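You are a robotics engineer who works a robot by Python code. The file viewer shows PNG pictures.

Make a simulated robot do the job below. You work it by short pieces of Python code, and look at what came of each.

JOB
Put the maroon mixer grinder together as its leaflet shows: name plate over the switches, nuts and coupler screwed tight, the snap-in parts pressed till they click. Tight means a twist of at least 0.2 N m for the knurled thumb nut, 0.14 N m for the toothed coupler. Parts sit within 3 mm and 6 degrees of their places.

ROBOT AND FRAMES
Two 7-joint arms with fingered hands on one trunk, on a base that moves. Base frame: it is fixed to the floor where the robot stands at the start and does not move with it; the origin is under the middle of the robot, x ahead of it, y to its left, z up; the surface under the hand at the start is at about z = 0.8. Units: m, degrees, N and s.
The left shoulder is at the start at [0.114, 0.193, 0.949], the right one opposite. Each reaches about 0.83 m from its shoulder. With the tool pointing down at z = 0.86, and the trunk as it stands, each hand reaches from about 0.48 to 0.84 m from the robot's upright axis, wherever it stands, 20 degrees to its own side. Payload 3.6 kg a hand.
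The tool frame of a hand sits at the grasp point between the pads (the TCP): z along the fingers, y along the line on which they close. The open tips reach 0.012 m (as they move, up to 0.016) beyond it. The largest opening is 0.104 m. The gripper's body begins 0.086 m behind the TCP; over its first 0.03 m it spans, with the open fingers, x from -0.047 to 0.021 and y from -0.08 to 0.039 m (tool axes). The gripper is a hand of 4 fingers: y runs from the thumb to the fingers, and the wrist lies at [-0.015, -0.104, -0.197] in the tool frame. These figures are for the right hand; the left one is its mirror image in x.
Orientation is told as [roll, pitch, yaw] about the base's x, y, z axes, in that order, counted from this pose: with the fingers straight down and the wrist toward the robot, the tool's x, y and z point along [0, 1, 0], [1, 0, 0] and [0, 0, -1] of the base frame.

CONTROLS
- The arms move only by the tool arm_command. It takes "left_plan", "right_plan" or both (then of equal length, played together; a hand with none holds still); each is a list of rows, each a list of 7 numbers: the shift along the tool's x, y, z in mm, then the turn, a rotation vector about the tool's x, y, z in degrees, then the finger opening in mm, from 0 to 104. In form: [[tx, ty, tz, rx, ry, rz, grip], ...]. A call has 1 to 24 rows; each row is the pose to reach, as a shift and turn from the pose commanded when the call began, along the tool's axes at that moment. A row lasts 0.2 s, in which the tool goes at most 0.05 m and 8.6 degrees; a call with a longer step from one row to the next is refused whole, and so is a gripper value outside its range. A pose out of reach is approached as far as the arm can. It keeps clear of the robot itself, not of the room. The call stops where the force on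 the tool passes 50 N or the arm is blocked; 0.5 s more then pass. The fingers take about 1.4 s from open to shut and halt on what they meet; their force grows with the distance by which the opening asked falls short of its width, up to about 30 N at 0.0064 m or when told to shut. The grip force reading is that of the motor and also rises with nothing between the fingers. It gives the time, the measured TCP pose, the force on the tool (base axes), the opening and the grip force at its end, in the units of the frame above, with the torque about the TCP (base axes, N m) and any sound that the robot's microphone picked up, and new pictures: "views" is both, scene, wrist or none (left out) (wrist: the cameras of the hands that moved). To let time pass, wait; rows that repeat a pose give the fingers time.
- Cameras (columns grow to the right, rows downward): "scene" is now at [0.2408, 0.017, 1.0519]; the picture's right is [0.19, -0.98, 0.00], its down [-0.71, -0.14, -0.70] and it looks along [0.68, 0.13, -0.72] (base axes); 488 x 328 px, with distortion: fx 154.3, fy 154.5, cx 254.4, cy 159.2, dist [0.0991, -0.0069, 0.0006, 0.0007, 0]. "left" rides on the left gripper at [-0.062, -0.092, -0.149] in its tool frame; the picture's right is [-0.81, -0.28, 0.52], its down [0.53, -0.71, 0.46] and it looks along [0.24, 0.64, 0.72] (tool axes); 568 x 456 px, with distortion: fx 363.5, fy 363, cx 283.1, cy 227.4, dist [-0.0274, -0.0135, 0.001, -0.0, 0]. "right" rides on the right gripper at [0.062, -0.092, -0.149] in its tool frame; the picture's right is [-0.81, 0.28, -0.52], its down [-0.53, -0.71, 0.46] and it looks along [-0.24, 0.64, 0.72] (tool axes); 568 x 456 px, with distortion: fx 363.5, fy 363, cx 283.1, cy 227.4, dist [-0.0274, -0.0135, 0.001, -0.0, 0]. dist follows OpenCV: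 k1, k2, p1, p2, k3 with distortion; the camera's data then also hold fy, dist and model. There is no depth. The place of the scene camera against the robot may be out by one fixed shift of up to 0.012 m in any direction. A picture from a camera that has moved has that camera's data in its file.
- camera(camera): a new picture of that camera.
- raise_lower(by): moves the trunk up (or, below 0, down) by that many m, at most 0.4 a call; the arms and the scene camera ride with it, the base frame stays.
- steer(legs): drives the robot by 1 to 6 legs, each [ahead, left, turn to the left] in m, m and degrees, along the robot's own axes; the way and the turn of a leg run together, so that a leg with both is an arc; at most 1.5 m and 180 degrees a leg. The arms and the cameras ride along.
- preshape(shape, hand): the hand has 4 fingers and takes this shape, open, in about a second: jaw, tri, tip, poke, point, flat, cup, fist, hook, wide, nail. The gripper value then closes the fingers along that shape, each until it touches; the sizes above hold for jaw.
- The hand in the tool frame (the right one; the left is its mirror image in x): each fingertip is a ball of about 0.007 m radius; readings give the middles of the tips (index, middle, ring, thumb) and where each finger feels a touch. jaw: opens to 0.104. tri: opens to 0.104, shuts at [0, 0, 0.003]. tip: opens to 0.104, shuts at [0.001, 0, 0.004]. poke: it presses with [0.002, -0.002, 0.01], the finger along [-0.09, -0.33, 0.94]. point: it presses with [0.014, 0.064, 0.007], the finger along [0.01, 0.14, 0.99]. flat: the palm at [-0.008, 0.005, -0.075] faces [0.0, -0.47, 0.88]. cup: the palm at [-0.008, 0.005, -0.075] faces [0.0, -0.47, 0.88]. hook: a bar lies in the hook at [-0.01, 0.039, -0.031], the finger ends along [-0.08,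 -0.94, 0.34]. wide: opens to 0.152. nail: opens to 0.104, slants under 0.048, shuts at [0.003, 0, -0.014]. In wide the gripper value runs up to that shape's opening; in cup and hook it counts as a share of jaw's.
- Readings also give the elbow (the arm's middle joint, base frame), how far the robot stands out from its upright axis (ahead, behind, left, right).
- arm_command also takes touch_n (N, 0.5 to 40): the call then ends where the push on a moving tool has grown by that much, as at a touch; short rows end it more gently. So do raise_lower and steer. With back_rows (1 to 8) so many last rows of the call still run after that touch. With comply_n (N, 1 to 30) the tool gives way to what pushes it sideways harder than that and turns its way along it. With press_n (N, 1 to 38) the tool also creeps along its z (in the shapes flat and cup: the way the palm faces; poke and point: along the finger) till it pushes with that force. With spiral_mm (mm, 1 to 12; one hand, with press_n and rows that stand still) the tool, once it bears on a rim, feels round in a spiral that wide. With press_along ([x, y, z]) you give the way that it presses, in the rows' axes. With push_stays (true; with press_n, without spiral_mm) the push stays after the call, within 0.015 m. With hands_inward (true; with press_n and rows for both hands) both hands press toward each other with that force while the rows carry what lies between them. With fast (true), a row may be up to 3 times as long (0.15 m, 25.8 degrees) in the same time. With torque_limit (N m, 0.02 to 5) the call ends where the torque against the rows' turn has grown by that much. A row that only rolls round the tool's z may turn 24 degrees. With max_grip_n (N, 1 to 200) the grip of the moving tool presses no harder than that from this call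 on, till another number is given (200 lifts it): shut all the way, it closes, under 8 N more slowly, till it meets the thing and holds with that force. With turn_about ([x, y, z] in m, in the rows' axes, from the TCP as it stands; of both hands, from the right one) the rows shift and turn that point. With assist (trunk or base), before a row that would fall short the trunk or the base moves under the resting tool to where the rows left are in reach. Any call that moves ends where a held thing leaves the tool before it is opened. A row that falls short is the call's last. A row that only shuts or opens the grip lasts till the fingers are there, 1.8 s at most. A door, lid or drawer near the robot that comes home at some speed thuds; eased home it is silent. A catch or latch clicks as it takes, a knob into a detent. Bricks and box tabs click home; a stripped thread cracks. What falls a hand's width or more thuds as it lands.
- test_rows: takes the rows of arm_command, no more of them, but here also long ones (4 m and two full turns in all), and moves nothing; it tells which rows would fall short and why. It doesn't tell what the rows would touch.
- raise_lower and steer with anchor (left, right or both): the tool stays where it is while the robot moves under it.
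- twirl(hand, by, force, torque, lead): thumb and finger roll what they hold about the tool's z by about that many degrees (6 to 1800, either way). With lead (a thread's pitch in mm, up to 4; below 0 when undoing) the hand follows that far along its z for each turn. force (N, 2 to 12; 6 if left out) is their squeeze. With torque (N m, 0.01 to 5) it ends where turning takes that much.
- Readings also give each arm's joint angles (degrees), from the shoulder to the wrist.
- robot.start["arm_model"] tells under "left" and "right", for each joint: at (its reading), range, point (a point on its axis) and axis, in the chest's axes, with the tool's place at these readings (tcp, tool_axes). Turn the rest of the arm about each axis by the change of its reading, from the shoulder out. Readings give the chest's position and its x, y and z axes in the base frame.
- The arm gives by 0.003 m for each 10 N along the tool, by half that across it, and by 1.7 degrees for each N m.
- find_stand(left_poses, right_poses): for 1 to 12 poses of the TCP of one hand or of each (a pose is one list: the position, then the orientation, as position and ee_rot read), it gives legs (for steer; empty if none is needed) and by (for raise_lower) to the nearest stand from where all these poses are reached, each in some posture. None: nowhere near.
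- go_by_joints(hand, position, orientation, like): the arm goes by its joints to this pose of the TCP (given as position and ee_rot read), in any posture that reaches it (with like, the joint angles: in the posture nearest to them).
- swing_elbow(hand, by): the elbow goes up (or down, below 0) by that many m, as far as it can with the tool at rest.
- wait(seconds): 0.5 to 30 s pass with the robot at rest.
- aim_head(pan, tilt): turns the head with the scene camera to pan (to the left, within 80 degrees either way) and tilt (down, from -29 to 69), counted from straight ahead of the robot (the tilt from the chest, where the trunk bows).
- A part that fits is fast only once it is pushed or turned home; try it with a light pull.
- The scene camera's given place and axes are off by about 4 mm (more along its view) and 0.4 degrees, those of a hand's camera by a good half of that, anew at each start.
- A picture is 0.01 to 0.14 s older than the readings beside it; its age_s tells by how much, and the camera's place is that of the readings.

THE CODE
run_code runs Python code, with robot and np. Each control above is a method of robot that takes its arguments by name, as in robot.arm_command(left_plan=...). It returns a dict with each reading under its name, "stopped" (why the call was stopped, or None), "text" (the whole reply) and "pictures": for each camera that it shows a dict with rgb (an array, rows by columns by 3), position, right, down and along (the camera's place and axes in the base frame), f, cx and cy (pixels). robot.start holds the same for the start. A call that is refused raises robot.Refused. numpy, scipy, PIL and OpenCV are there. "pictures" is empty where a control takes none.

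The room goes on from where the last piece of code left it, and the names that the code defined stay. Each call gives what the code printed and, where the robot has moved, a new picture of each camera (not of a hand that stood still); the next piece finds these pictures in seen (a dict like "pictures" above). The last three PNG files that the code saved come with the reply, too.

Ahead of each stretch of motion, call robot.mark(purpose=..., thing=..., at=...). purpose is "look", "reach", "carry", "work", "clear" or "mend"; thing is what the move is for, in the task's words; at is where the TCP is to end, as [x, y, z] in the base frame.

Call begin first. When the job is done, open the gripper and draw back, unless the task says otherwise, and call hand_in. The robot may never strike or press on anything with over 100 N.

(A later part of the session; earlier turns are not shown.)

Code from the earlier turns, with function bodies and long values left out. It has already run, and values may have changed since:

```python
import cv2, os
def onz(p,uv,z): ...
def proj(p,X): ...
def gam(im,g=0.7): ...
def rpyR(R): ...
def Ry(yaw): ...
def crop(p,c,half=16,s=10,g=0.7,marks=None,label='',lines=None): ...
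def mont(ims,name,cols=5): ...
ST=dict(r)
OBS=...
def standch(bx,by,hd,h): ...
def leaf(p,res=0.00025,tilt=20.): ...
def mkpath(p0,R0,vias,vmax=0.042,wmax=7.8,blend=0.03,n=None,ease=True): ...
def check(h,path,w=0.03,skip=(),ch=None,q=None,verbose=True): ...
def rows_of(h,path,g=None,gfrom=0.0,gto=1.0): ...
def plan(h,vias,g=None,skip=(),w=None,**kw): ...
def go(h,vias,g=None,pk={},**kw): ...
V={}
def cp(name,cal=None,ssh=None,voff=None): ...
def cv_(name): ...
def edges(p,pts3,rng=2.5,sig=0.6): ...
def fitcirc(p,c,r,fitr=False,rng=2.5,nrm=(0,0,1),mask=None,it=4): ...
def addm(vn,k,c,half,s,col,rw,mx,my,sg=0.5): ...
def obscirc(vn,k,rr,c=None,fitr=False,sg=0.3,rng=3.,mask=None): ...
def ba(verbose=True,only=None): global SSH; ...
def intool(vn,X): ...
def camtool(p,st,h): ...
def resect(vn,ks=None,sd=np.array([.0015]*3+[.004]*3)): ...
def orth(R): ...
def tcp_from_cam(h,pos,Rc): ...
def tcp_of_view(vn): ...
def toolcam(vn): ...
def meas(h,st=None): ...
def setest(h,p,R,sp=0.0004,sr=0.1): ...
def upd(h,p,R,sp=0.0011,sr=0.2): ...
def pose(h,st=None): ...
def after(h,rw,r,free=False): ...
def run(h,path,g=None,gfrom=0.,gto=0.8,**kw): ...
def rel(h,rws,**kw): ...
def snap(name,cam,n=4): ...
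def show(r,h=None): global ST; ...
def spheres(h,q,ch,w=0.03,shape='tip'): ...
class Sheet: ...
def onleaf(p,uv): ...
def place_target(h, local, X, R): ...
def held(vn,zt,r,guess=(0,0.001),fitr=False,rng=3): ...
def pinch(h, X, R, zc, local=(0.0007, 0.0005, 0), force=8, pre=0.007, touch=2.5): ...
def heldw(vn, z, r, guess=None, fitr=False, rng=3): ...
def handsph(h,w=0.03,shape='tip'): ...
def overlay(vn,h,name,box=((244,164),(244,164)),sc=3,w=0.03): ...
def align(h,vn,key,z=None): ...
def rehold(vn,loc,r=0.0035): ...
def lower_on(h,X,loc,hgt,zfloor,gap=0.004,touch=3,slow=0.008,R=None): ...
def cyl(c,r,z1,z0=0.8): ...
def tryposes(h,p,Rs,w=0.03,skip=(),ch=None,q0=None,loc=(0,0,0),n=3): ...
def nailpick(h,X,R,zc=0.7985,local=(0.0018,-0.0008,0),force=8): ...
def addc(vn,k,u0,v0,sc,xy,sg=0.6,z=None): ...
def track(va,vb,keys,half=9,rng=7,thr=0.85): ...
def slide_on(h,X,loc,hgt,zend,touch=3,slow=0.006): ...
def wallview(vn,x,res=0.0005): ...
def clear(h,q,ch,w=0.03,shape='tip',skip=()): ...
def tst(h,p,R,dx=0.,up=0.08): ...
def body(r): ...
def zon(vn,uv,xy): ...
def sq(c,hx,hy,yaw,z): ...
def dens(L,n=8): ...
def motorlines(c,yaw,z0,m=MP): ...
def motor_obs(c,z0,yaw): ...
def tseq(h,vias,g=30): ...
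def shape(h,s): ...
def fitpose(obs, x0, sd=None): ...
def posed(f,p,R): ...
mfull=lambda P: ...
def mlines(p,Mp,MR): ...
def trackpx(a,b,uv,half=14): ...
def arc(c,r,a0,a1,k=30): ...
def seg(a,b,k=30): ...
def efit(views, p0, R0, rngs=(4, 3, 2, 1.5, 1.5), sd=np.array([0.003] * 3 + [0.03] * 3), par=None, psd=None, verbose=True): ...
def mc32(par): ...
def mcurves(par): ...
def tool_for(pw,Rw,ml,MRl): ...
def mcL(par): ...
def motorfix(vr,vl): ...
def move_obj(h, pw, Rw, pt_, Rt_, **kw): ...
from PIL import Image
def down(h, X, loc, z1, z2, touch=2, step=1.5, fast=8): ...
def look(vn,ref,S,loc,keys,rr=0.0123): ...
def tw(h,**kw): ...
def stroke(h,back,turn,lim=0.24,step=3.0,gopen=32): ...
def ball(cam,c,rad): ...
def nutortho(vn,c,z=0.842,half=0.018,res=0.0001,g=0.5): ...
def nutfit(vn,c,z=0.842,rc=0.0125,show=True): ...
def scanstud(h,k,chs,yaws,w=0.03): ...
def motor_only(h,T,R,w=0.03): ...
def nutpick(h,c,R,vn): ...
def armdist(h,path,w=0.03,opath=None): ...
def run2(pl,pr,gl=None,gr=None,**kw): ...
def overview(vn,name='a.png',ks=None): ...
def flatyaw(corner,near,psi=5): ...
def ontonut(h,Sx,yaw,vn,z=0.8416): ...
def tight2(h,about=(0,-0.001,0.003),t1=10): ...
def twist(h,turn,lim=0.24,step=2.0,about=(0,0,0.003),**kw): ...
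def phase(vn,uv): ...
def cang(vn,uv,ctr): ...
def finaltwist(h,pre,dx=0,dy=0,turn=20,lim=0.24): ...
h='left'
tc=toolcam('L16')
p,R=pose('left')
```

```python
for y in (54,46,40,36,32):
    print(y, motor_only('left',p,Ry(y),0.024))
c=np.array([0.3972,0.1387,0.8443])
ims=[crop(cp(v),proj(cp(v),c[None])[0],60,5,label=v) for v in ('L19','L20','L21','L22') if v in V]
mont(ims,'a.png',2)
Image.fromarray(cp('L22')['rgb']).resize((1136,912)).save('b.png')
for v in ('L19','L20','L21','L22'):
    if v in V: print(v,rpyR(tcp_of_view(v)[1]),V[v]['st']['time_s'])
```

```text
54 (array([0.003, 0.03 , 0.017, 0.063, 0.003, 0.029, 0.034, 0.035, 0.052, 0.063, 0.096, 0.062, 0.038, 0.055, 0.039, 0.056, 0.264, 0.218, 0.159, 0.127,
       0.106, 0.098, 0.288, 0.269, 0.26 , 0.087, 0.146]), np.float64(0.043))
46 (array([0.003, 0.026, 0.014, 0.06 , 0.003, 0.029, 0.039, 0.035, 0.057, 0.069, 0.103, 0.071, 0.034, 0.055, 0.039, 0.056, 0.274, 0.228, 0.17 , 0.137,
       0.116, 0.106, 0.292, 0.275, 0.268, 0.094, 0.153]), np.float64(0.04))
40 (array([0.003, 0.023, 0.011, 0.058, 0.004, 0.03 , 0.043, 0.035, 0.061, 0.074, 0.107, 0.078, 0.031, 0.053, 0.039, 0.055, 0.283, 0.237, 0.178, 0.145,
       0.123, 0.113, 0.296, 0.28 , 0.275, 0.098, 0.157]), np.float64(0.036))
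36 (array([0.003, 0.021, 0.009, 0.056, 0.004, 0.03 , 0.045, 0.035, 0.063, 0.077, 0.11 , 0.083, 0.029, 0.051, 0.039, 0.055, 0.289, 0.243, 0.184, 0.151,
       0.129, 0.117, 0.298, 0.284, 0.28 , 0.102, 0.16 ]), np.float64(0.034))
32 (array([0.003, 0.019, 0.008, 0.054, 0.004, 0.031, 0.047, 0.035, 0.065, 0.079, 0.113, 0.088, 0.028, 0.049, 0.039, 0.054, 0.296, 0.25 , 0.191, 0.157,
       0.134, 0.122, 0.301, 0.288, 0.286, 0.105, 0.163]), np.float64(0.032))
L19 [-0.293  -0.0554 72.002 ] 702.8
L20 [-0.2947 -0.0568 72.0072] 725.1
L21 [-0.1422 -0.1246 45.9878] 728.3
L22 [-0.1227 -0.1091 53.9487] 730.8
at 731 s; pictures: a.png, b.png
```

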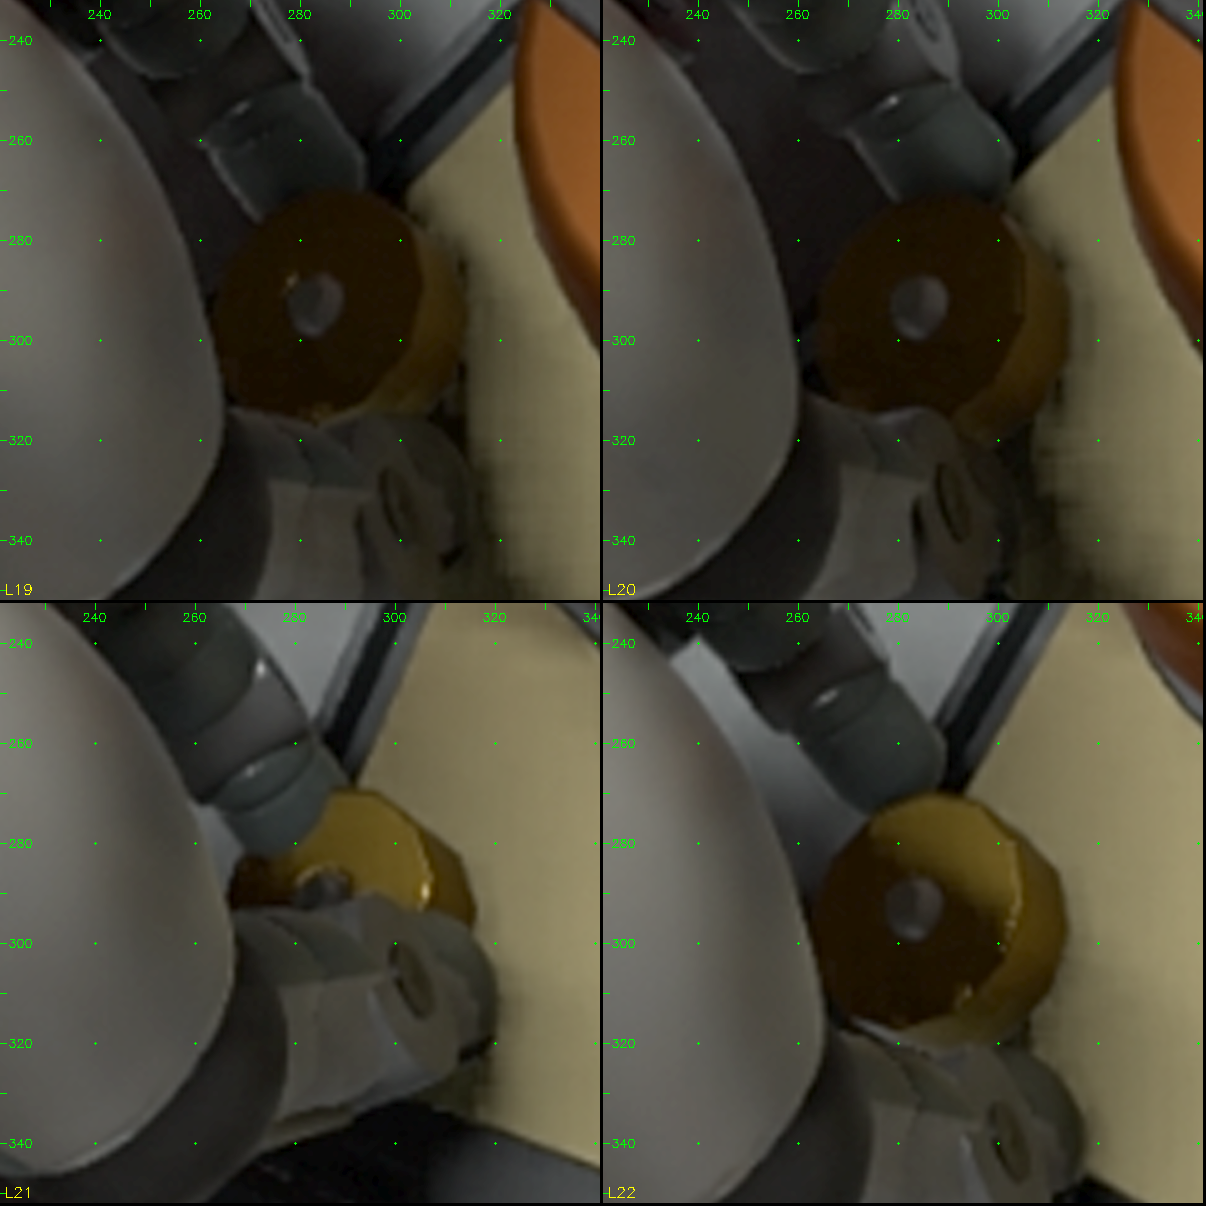

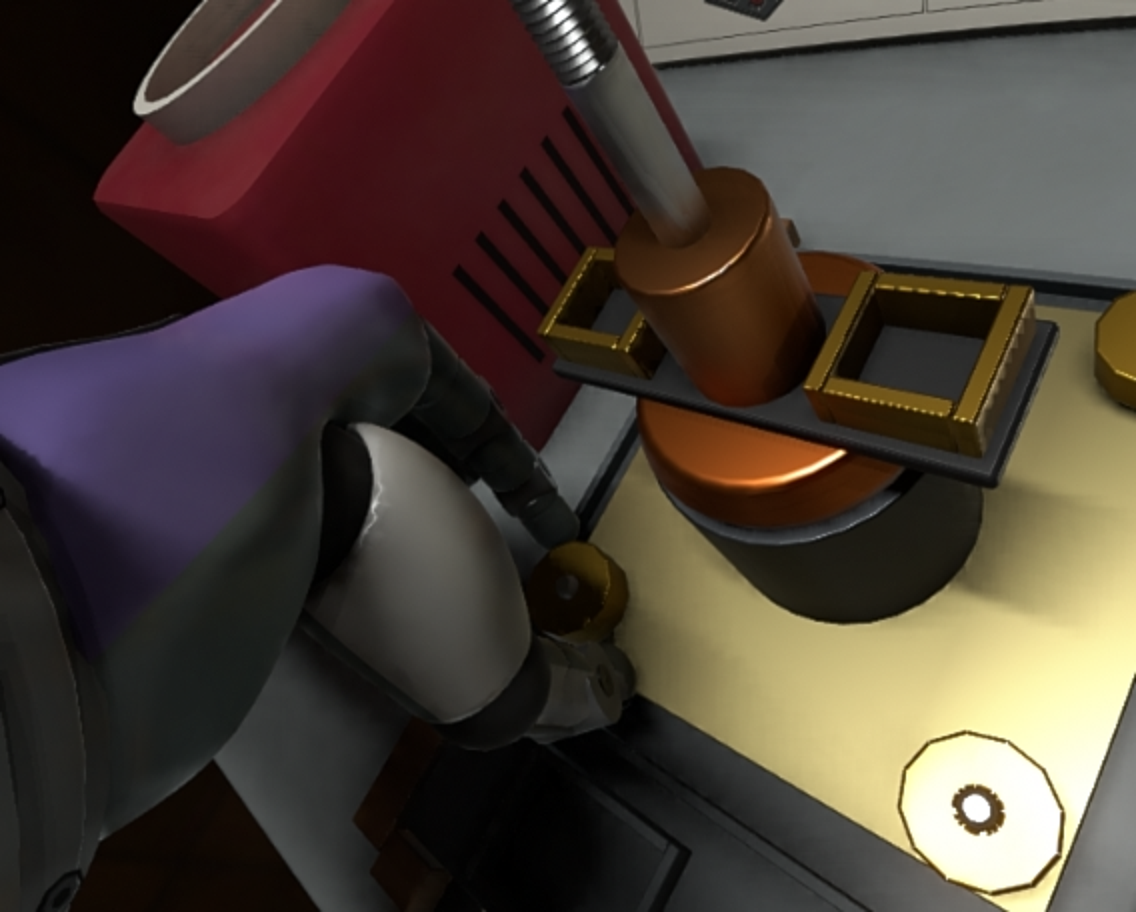

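```python
_=snap('L23','left',12)
ims=[]
for v in ('L19','L20','L21','L23'):
    cc=onz(cp(v),np.array({'L19':(283,293),'L20':(284,293),'L21':(284,291),'L23':(283,293)}[v]),0.8443)
    print(v,cc)
    im=nutortho(v,cc,res=0.00006)
    im=gam(im,0.45).copy()
    n=im.shape[0]//2
    for a in range(0,360,30):
        # up = +x, left = +y
        d=np.array([-np.sin(np.radians(a)),-np.cos(np.radians(a))])
        cv2.line(im,tuple((n+d*235).astype(int)),tuple((n+d*260).astype(int)),(0,255,0),1)
    ims.append(im)
mont(ims,'a.png',2)
```

```text
L19 [0.3981 0.137  0.8443]
L20 [0.3981 0.1371 0.8443]
L21 [0.3983 0.1371 0.8443]
L23 [0.3972 0.1372 0.8443]
at 731 s; pictures: a.png
```

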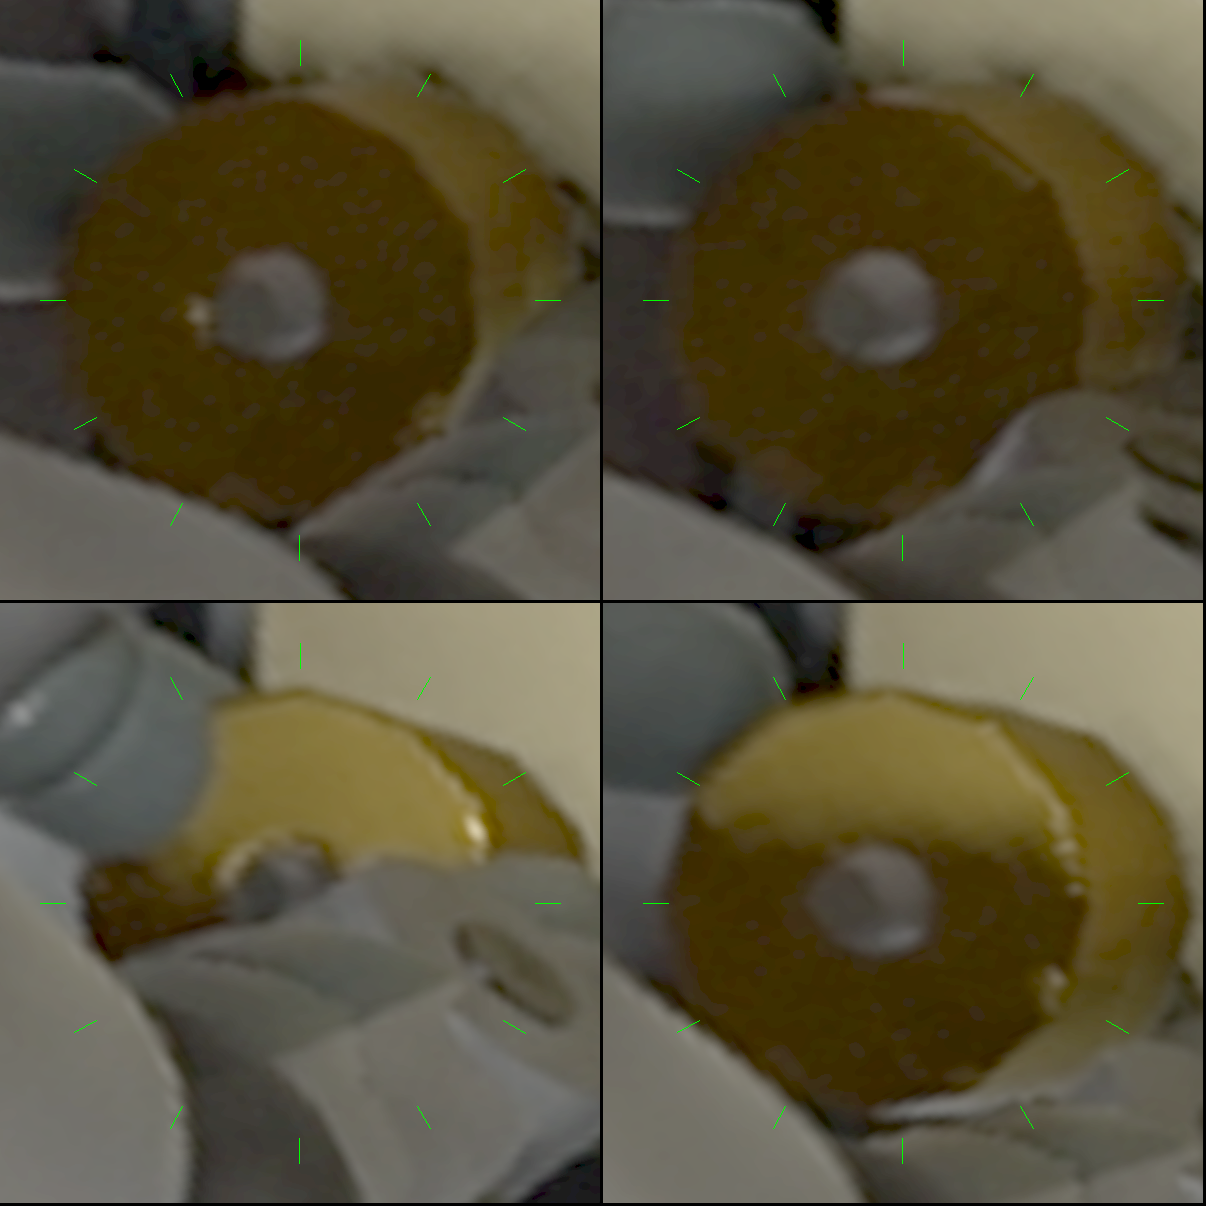

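```python
h='left'
robot.mark(purpose='work',thing='knurled thumb nut',at=[0.3965,0.1365,0.841])
p,R=pose(h)
d=R.T@np.array([0.0004,-0.0004,-0.0008])*1000
r=rel(h,[np.r_[d,0,0,0,0]],max_grip_n=16)
print(r['left_fingertips'])
r=twist(h,16,0.26,step=8,max_grip_n=21)
_=snap('L24','left',6)
Image.fromarray(crop(cp('L24'),(283,293),60,7)).save('a.png')
```

```text
t 731.8 left [0.397, 0.1366, 0.8409] [0.1, -0.1, 53.9] F [0.4, 1.3, 0.4] T [0.01, 0.05, 0.01] w 0.0137 gf 8.4 q [129, 34, -124, 136, 60, -99, 160] el [0.35 0.31 1.17]
  >> left_touch: [[-0.0009, 0.0126, 0.0052], -, -, [0.0006, -0.0119, 0.0029]]
   est [0.3966 0.1364 0.8409] [-0.08 -0.11 53.93]
[[-0.0001, 0.0141, 0.0048], [0.0076, -0.0035, -0.047], [0.0252, -0.0072, -0.055], [-0.0003, -0.0161, 0.0026]]
t 733.1 left [0.3967, 0.1369, 0.8408] [0.1, 0.0, 38.2] F [-0.3, 4.2, 0.0] T [-0.16, -0.13, -0.01] w 0.0095 gf 21.2 q [130, 39, -127, 141, 48, -96, 146] el [0.34 0.34 1.17]
  >> left_touch: [[-0.0011, 0.012, 0.0045], -, -, [-0.0039, -0.011, 0.0039]]
   est [0.3966 0.1365 0.8408] [-0.04 -0.09 37.99]
[-0.001, 0.0127, 0.0043] [-0.0047, -0.0118, 0.0022]
at 733 s; pictures: scene, left, a.png
```

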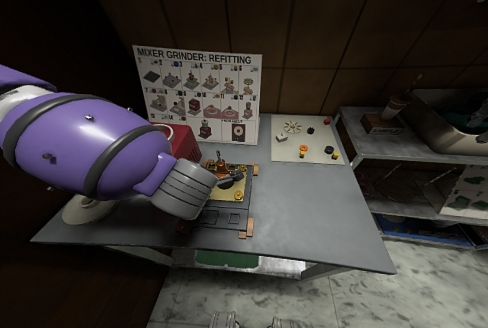

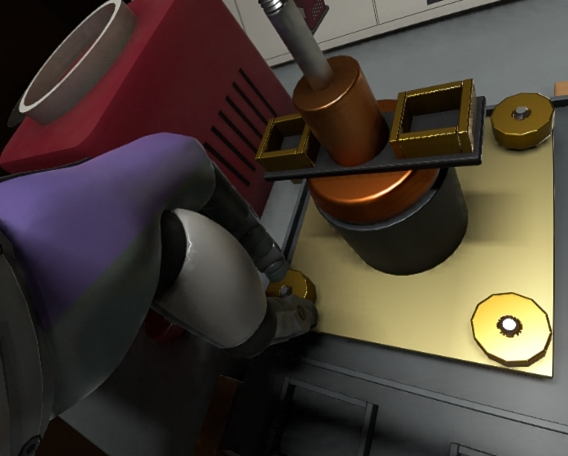

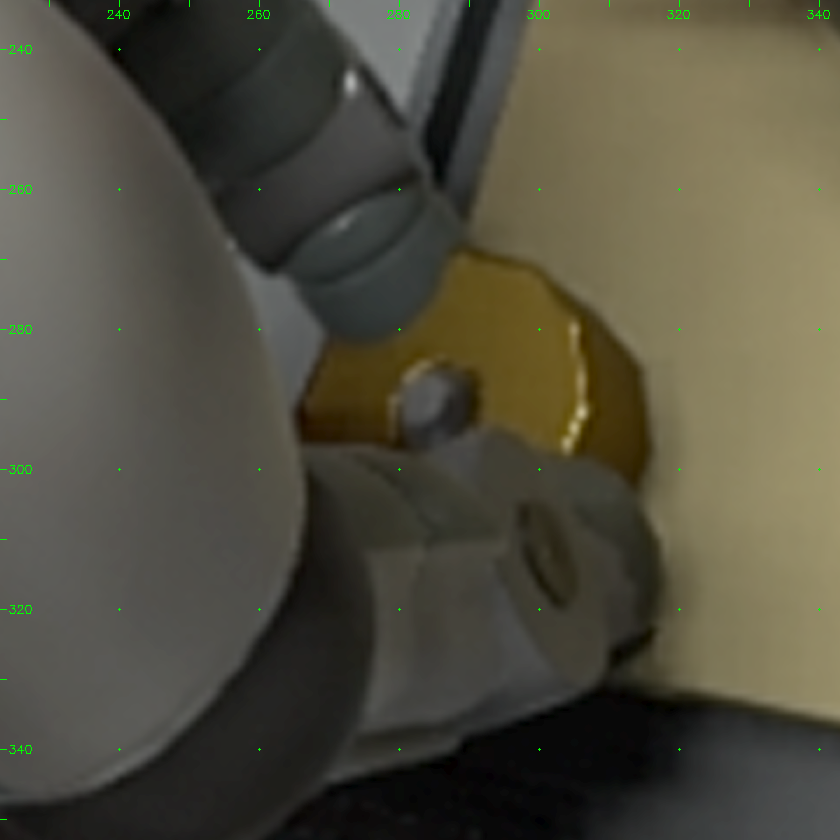

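```python
_=snap('L24','left',12)
def nutshow(vs,name='a.png'):
    ims=[]
    for v,uv in vs:
        cc=onz(cp(v),np.array(uv),0.8443)
        print(v,cc)
        im=nutortho(v,cc,res=0.00006)
        im=gam(im,0.45).copy()
        n=im.shape[0]//2
        for a in range(0,360,30):
            d=np.array([-np.sin(np.radians(a)),-np.cos(np.radians(a))])
            cv2.line(im,tuple((n+d*215).astype(int)),tuple((n+d*260).astype(int)),(0,255,0),1)
        ims.append(im)
    mont(ims,name,2)
nutshow([('L23',(283,293)),('L24',(285,291))])
print(ST['text'])
```

```text
L23 [0.3972 0.1372 0.8443]
L24 [0.3989 0.1355 0.8443]
time_s: 733.1
left_position: [0.3967, 0.1369, 0.8408]
left_ee_rot: [0.1, 0.0, 38.2]
left_wrist_force: [-0.3, 4.2, 0.0]
left_ft_torque: [-0.16, -0.13, -0.01]
left_width: 0.0095
left_grip_force: 21.2
left_shape: tip
left_fingertips: [[-0.001, 0.0127, 0.0043], [0.0084, -0.0031, -0.0579], [0.0251, -0.0053, -0.0661], [-0.0047, -0.0118, 0.0022]]
left_touch: [[-0.0011, 0.012, 0.0045], -, -, [-0.0039, -0.011, 0.0039]]
left_joint angles: [129.5, 38.7, -126.9, 140.9, 48.2, -95.6, 146.2]
left_elbow: [0.338, 0.3381, 1.172]
right_position: [0.5037, -0.4432, 1.0188]
right_ee_rot: [0.2, -0.1, -20.5]
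right_wrist_force: [-0.2, 0.1, 1.0]
right_ft_torque: [0.0, 0.0, 0.0]
right_width: 0.0353
right_grip_force: 0.1
right_shape: tip
right_fingertips: [[-0.0002, 0.0247, 0.004], [-0.008, -0.0043, -0.0467], [-0.0256, -0.007, -0.0543], [0.0005, -0.0258, 0.0033]]
right_joint angles: [153.2, 84.9, -111.6, 113.3, -110.8, 74.9, -129.6]
right_elbow: [0.1353, -0.5306, 1.1654]
left joints allow a turn about the tool's z of: [10.0, -40.0]
trunk travel left (down, up): [-0.378, 0.159]
robot x, y, heading: [0.0104, -0.0291, -0.0]
stands out: [0.542, 0.265, 0.445, 0.565]
chest position: [0.0668, -0.0311, 1.1542]
chest axes: [[0.8667, 0.0, -0.4989], [-0.0002, 1.0, -0.0003], [0.4989, 0.0004, 0.8667]]
head pan, tilt: [5.1, 50.0]
at 733 s; pictures: a.png
```

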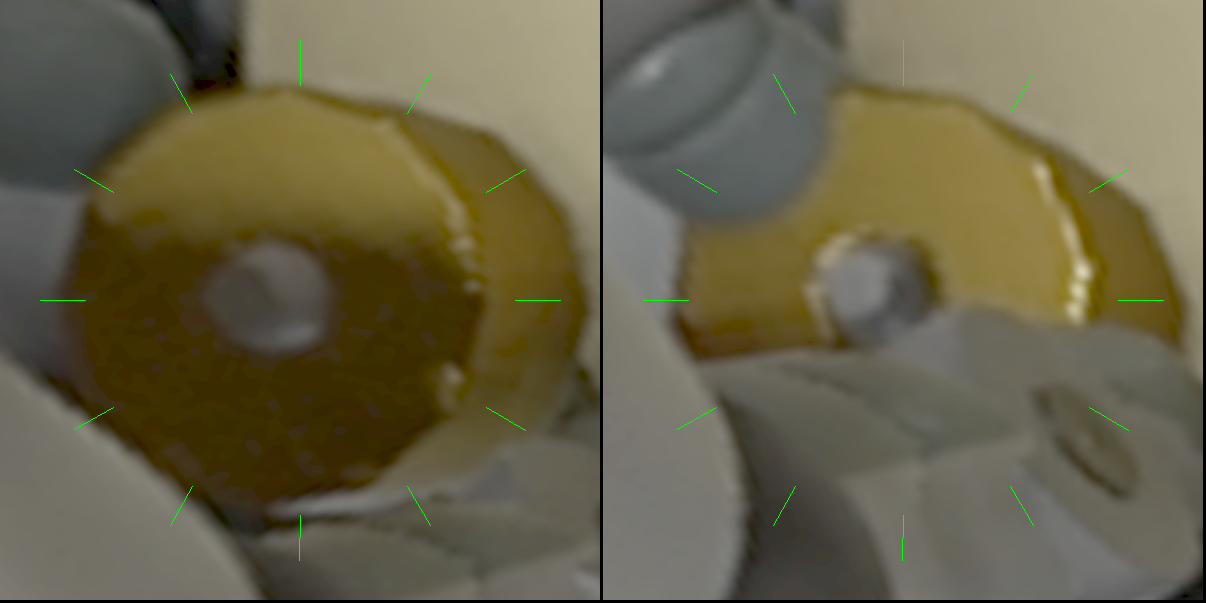

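```python
for v in list(V.keys())[-45:]:
    if V[v]['cam']!='scene':
        p_,R_=tcp_of_view(v);print(v,V[v]['st']['time_s'],p_.round(4),rpyR(R_).round(0),V[v]['st'][V[v]['cam']+'_width'])
```

```text
R81 455.8 [0.4982 0.1412 0.8406] [  0.  -3. -26.] 0.0395
R82 457.3 [0.4983 0.1414 0.841 ] [  0.  -3. -26.] 0.0071
R83 459.6 [0.4987 0.1418 0.8433] [  0.  -3. -26.] 0.0162
R84 461.7 [0.5056 0.1381 0.8434] [  0.  -3. -40.] 0.0002
R85 465.6 [0.4966 0.1341 0.8601] [ -0.   0. -41.] 0.035
R86 466.9 [0.4927 0.136  0.8417] [  0.  -0. -44.] 0.0328
R87 474.1 [0.4925 0.1354 0.842 ] [  0.  -0. -44.] 0.0223
R88 488.8 [0.4924 0.1356 0.8414] [  0.  -0. -31.] 0.0257
R89 489.7 [0.4944 0.1378 0.8418] [  0.  -0. -26.] 0.0323
R90 491.2 [0.4943 0.1379 0.8417] [  0.  -0. -26.] 0.0199
R91 494.3 [0.4943 0.1386 0.8422] [  0.   0. -32.] 0.0178
R92 495.6 [0.4942 0.1384 0.8421] [  0.   0. -34.] 0.0176
R93 498.8 [0.4932 0.1373 0.8411] [  0.  -0. -38.] 0.0176
R94 503.6 [0.4941 0.038  0.8598] [-0.  0. 61.] 0.0368
R95 504.9 [0.4957 0.0418 0.8417] [ 0. -0. 64.] 0.0363
R96 510.3 [0.4902 0.0435 0.8419] [ 0. -0. 54.] 0.017
R97 512.5 [0.4949 0.0409 0.8419] [ 0. -0. 62.] 0.0332
R98 514.8 [0.4972 0.0389 0.8418] [ 0.  0. 67.] 0.0221
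R99 517.0 [0.5025 0.0361 0.8414] [ 0. -0. 58.] 0.0156
R100 519.3 [0.4976 0.0387 0.8416] [ 0. -0. 57.] 0.0305
R101 521.5 [0.4979 0.0395 0.8418] [ 0. -0. 64.] 0.0175
R102 523.6 [0.4979 0.0396 0.8418] [ 0. -0. 56.] 0.0172
R103 525.0 [0.4979 0.0394 0.842 ] [ 0. -0. 34.] 0.0135
R104 526.2 [0.497  0.0391 0.8425] [ 0. -0. 30.] 0.0127
R105 532.2 [ 0.8071 -0.2554  0.8545] [  0.   0. -22.] 0.0377
R106 535.5 [ 0.8081 -0.2572  0.8196] [  0.   0. -22.] 0.0213
R107 539.2 [0.397  0.038  0.8742] [ -0.  -0. -50.] 0.0206
R108 540.2 [0.3979 0.0342 0.861 ] [  0.   0. -50.] 0.0206
R109 544.2 [0.3973 0.0346 0.8482] [  0.   0. -50.] 0.0129
R110 603.5 [0.3978 0.0358 0.841 ] [  0.   0. -50.] 0.0241
R111 616.6 [0.3978 0.0358 0.8406] [  0.   0. -50.] 0.0269
R112 620.1 [0.3976 0.0363 0.8415] [  0.   0. -82.] 0.015
R113 621.2 [0.3977 0.0365 0.8414] [   0.    0. -100.] 0.0137
L14 630.5 [ 0.5907 -0.2267  0.8762] [  0.  -0. -25.] 0.0372
L15 634.3 [ 0.5896 -0.2253  0.8184] [ -0.   0. -25.] 0.0224
L16 638.3 [0.3954 0.1343 0.8758] [ 0.  0. 72.] 0.0215
L17 639.5 [0.3973 0.1354 0.8603] [-0.  0. 72.] 0.0202
L18 643.5 [0.3962 0.1365 0.8467] [-0. -0. 72.] 0.0194
L19 702.8 [0.3972 0.1363 0.8415] [-0. -0. 72.] 0.029
L20 725.1 [0.3969 0.1365 0.842 ] [-0. -0. 72.] 0.0182
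L21 728.3 [0.3961 0.1367 0.8418] [-0. -0. 46.] 0.0083
L22 730.8 [0.3961 0.1367 0.8417] [-0. -0. 54.] 0.031
L23 730.8 [0.3962 0.1368 0.8417] [-0. -0. 54.] 0.031
L24 733.1 [0.3966 0.1365 0.8412] [-0. -0. 38.] 0.0095
at 733 s; pictures: none, as the robot has not moved
```

```python
ims=[]
for v in ('R86','R89','R95','R97','R110','R111','L19','L23','L24'):
    c_=crop(cp(v),(283,293),40,5,g=0.5,label=v)
    ims.append(c_ if v[0]=='R' else c_[:,::-1].copy())
mont(ims,'a.png',3)
Image.fromarray(gam(cp('L24')['rgb'],0.7)).resize((1420,1140),Image.BICUBIC).save('b.png')
```

```text
at 733 s; pictures: a.png, b.png
```

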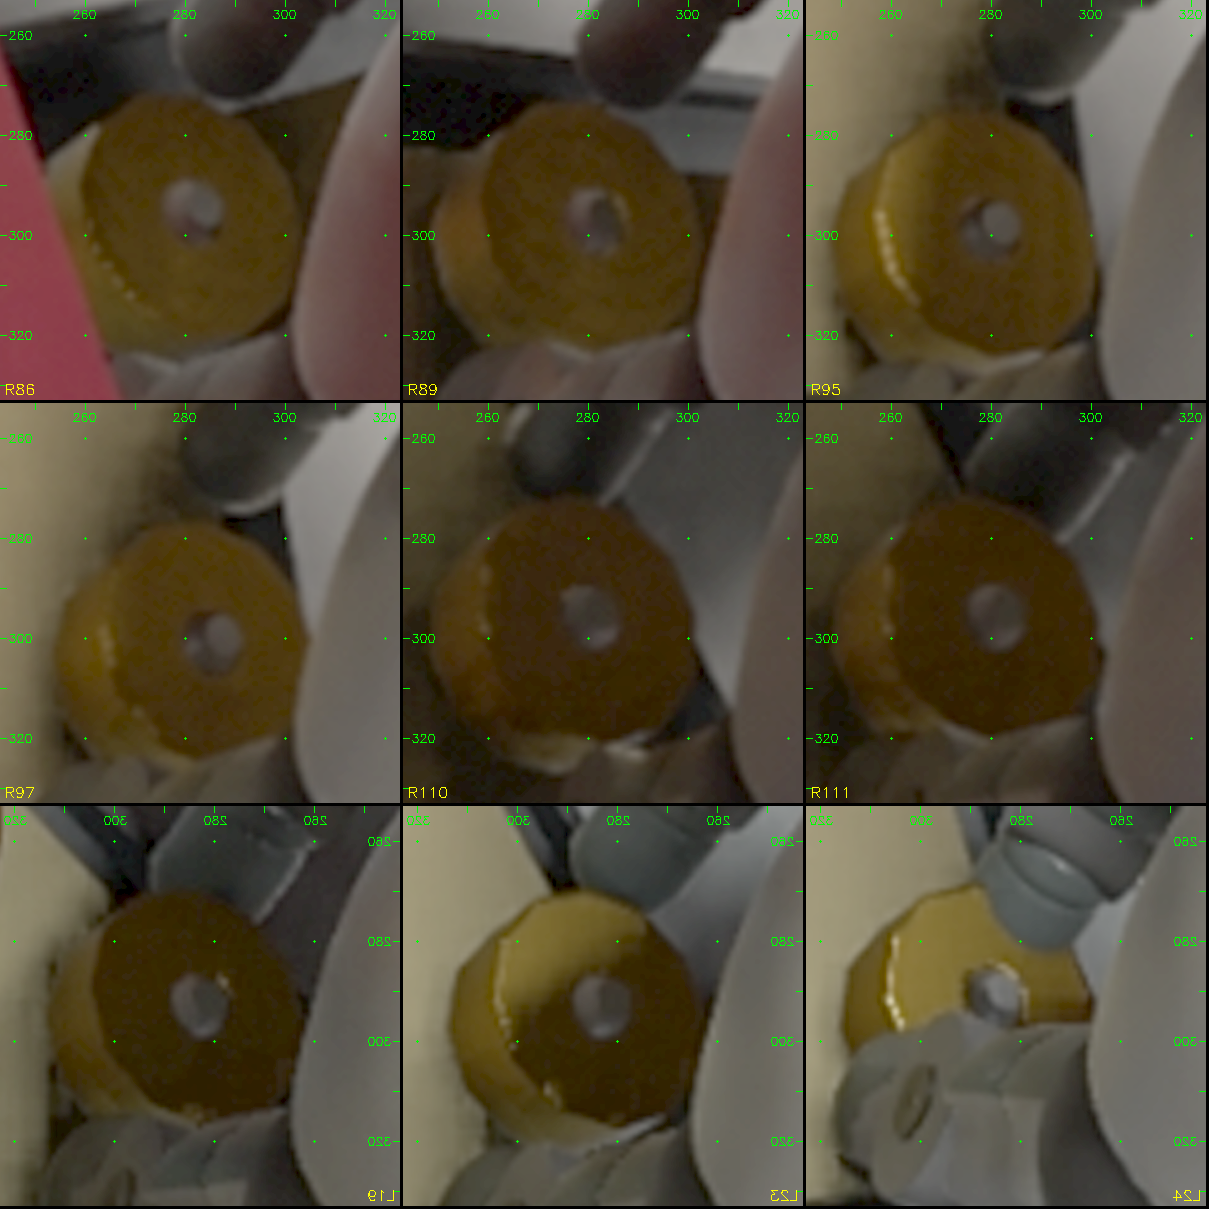

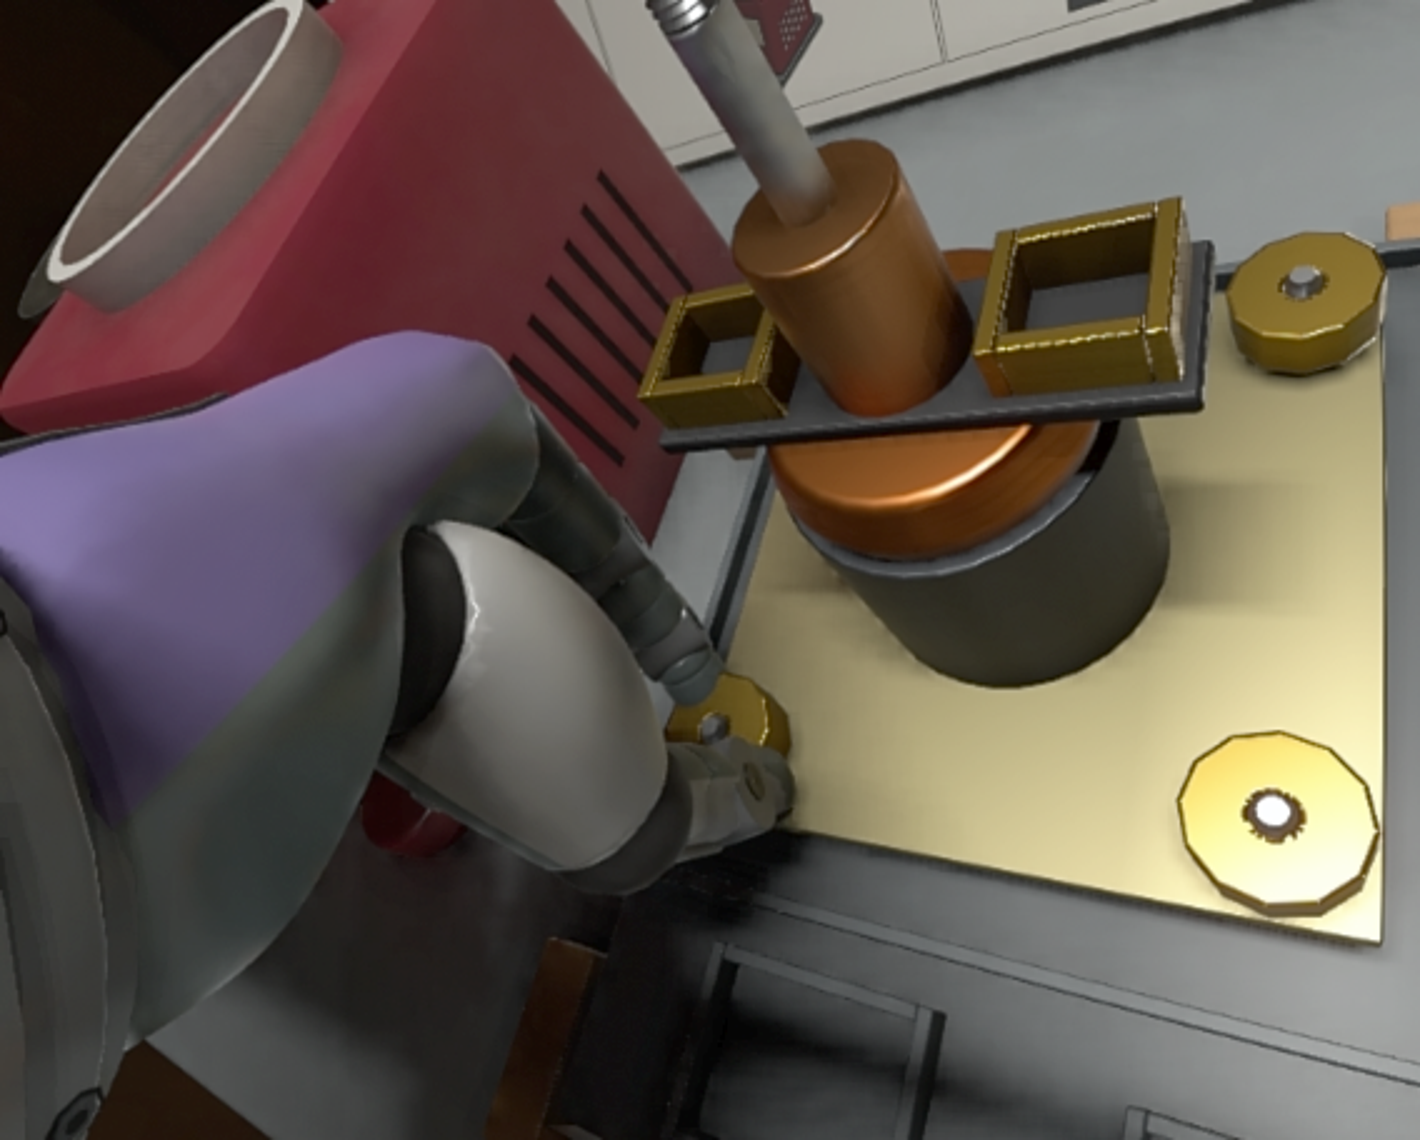

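```python
r=twist(h,7,0.26,step=7,max_grip_n=21)
_=snap('L25','left',12)
nutshow([('L24',(285,291)),('L25',(285,291))])
```

```text
t 734.1 left [0.3973, 0.1367, 0.8407] [0.0, -0.3, 31.3] F [-5.9, 5.7, 10.8] T [0.41, 0.16, 0.21] w 0.0086 gf 21.4 q [130, 42, -128, 143, 43, -94, 140] el [0.33 0.35 1.17]
   est [0.3967 0.1366 0.8411] [-0.04 -0.13 31.08]
[-0.001, 0.0127, 0.0043] [-0.0044, -0.0121, 0.0025]
L24 [0.3989 0.1355 0.8443]
L25 [0.3986 0.1353 0.8443]
at 734 s; pictures: scene, left, a.png
```

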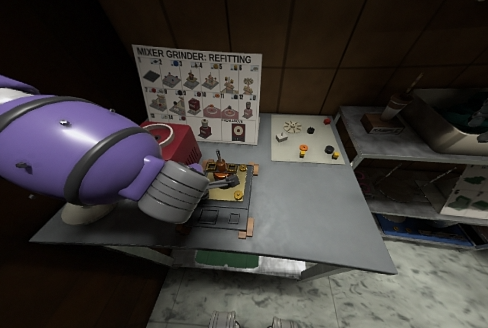

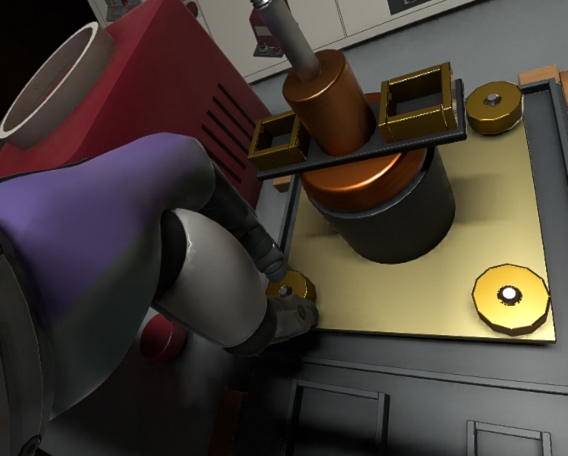

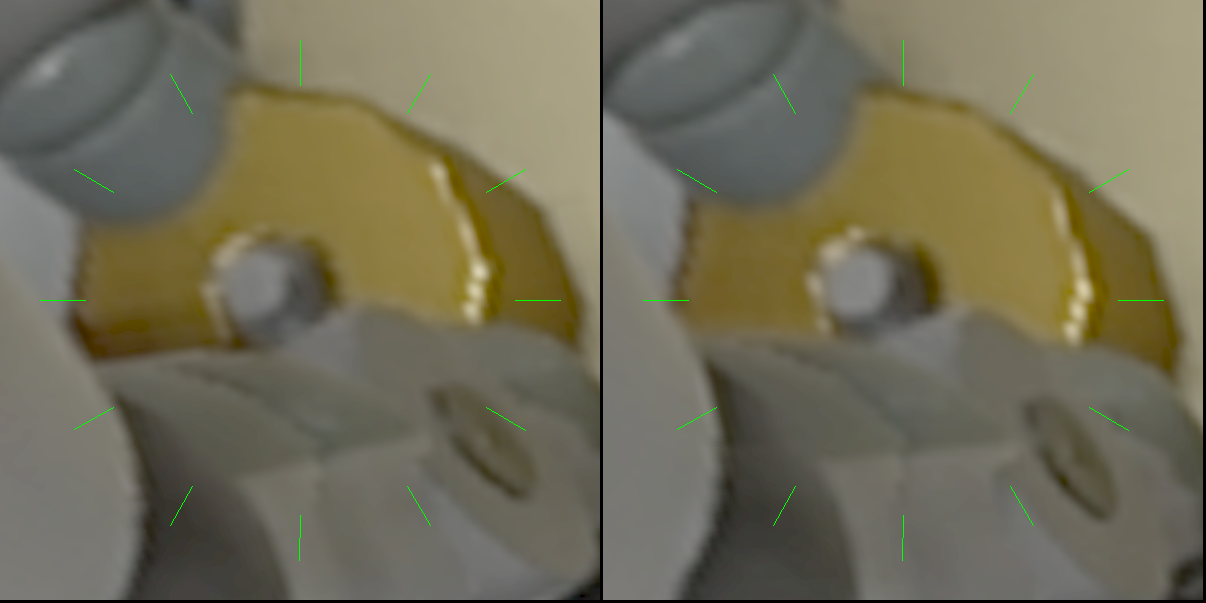

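```python
print(ST['text'])
r=robot.wait(seconds=0.5);show(r,'left');print(r['left_fingertips'])
```

```text
time_s: 734.1
left_position: [0.3973, 0.1367, 0.8407]
left_ee_rot: [0.0, -0.3, 31.3]
left_wrist_force: [-5.9, 5.7, 10.8]
left_ft_torque: [0.41, 0.16, 0.21]
left_width: 0.0086
left_grip_force: 21.4
left_shape: tip
left_fingertips: [[-0.001, 0.0127, 0.0043], [0.0079, -0.004, -0.059], [0.0249, -0.0034, -0.0661], [-0.0044, -0.0121, 0.0025]]
left_joint angles: [129.6, 41.6, -127.5, 142.7, 43.2, -93.5, 139.5]
left_elbow: [0.3316, 0.3518, 1.1669]
right_position: [0.5036, -0.4432, 1.019]
right_ee_rot: [0.2, -0.1, -20.5]
right_wrist_force: [0.0, -1.4, 0.5]
right_ft_torque: [-0.02, -0.01, 0.01]
right_width: 0.0353
right_grip_force: 0.1
right_shape: tip
right_fingertips: [[-0.0002, 0.0247, 0.004], [-0.008, -0.0043, -0.0467], [-0.0256, -0.007, -0.0543], [0.0005, -0.0258, 0.0033]]
right_joint angles: [153.4, 84.9, -111.4, 113.3, -110.7, 75.2, -129.7]
right_elbow: [0.1365, -0.5281, 1.1645]
left joints allow a turn about the tool's z of: [0.0, -40.0]
trunk travel left (down, up): [-0.378, 0.159]
robot x, y, heading: [0.0104, -0.0291, -0.0]
stands out: [0.542, 0.266, 0.458, 0.565]
chest position: [0.0668, -0.0293, 1.1521]
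chest axes: [[0.8659, 0.0001, -0.5003], [-0.0003, 1.0, -0.0003], [0.5003, 0.0004, 0.8659]]
head pan, tilt: [5.1, 50.0]
t 734.7 left [0.3973, 0.1364, 0.8408] [-0.3, -0.1, 31.4] F [0.7, 2.7, -1.0] T [0.04, -0.02, 0.01] w 0.0085 gf 20.9 q [130, 42, -128, 143, 43, -93, 140] el [0.33 0.35 1.16]
  >> left_touch: [[-0.0008, 0.0123, 0.0032], -, -, [-0.0042, -0.0114, 0.0033]]
[[-0.0001, 0.0133, 0.004], [0.0079, -0.004, -0.059], [0.0249, -0.0034, -0.0661], [-0.0044, -0.0121, 0.0025]]
at 735 s; pictures: scene
```

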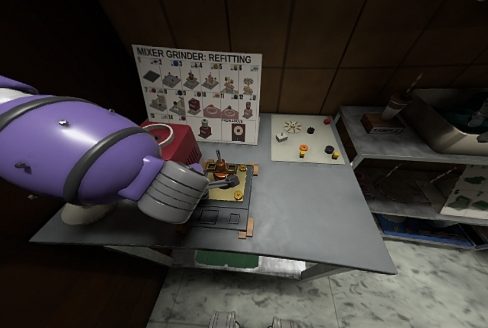

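```python
robot.mark(purpose='work',thing='knurled thumb nut',at=[0.3975,0.135,0.8413])
p,R=pose(h)
path=[(p,R),(p,R)]+mkpath(p,R,[(np.array([0.3975,0.135,0.8413]),Ry(68))],wmax=8.4)
rws=rows_of(h,path,32)
for i,x in enumerate(rws): x[6]=32
r=rel(h,rws)
_=snap('L26','left',12)
nutshow([('L25',(285,291)),('L26',(283,293))])
mont([crop(cp('L26'),(283,293),50,6),crop(cp('L19'),(283,293),50,6)],'b.png')
```

```text
t 737.5 left [0.398, 0.1338, 0.8405] [-0.4, 0.2, 68.3] F [-0.1, -0.1, 2.1] T [-0.03, 0.04, -0.03] w 0.0311 gf 0.1 q [122, 34, -115, 131, 67, -107, 167] el [0.36 0.31 1.14]
   est [0.3976 0.1348 0.8411] [-0.17  0.08 68.12]
L25 [0.3986 0.1353 0.8443]
L26 [0.3989 0.135  0.8443]
at 738 s; pictures: scene, left, a.png, b.png
```

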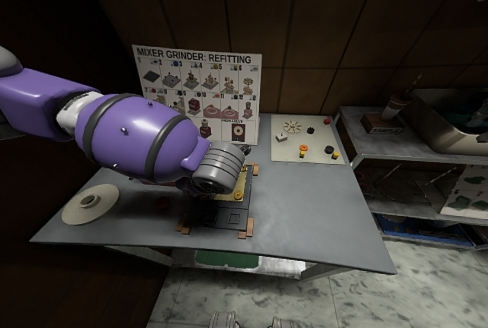

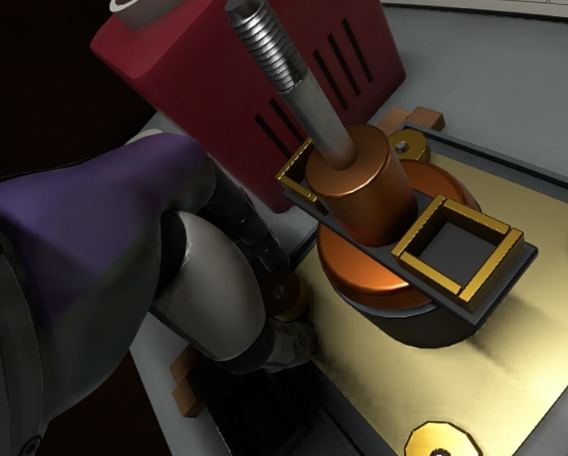

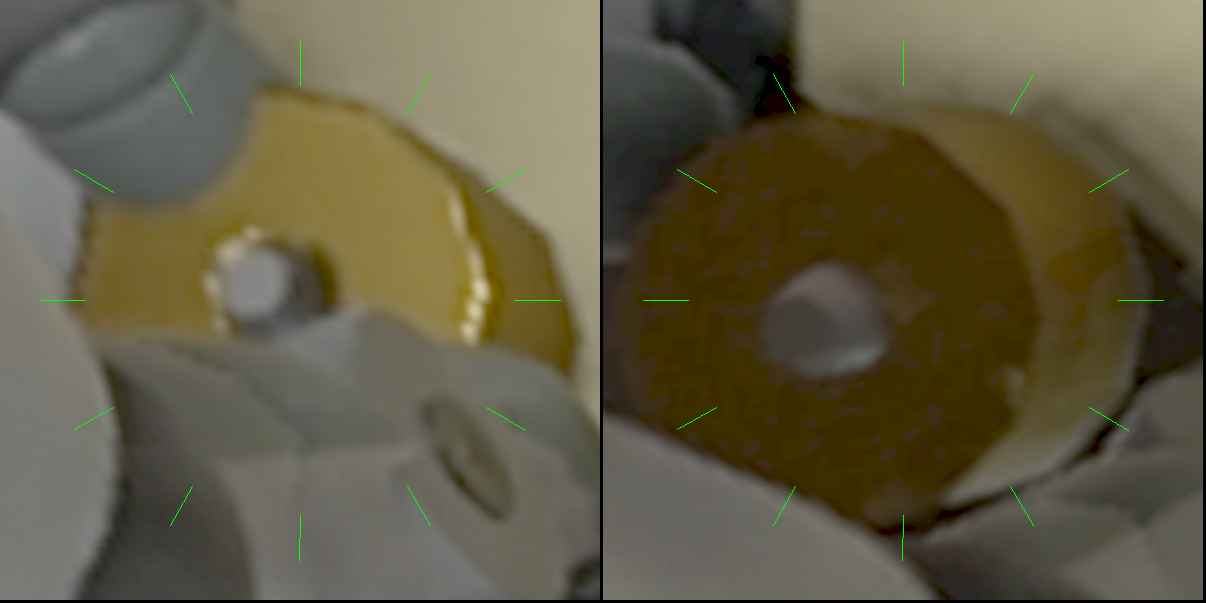

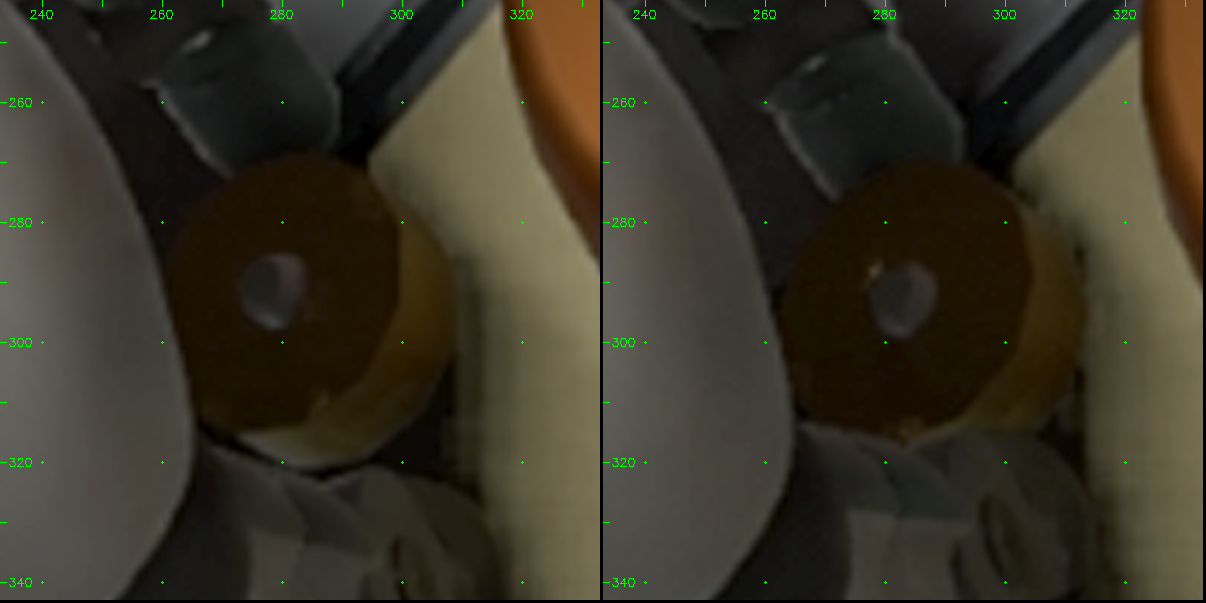

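```python
q=cp('L26');dd=onz(q,np.array([278.5,291.5]),0.8443)-onz(q,np.array([283,293.]),0.8443);print(dd)
p,R=pose(h)
d=R.T@dd*1000
r=rel(h,[np.r_[d,0,0,0,29]],max_grip_n=25)
r=tw(h,by=300,force=7)
_=snap('L27','left',12)
mont([crop(cp('L27'),(283,293),50,6),crop(cp('L19'),(283,293),50,6)],'b.png')
```

```text
[-0.0011  0.0028  0.    ]
t 738.2 left [0.3967, 0.1362, 0.8405] [-0.3, 0.3, 68.0] F [-0.9, -0.2, 0.3] T [0.0, 0.0, 0.0] w 0.0283 gf 9.7 q [122, 34, -115, 131, 66, -107, 167] el [0.36 0.32 1.14]
  >> left_touch: [[-0.0022, 0.0131, 0.0026], -, -, [0.0008, -0.0127, 0.0021]]
   est [0.3967 0.1372 0.8411] [-0.25  0.19 68.08]
STOP: it turns too hard, or the strokes slip, at about 0.13 N m
t 745.1 left [0.3967, 0.1363, 0.8406] [-0.3, 0.3, 68.0] F [-0.5, -0.2, 1.6] T [0.0, 0.0, 0.01] w 0.032 gf 0.0 q [122, 34, -115, 131, 66, -107, 167] el [0.36 0.32 1.14]
  >> fingers rolled: 82.0
  >> strokes: 3
  >> stopped: it turns too hard, or the strokes slip, at about 0.13 N m
[[-0.0069, 0.0215, 0.0048], [0.0084, -0.0024, -0.0422], [0.0255, -0.0064, -0.05], [0.0056, -0.0228, 0.0014]]
at 745 s; pictures: scene, b.png
```

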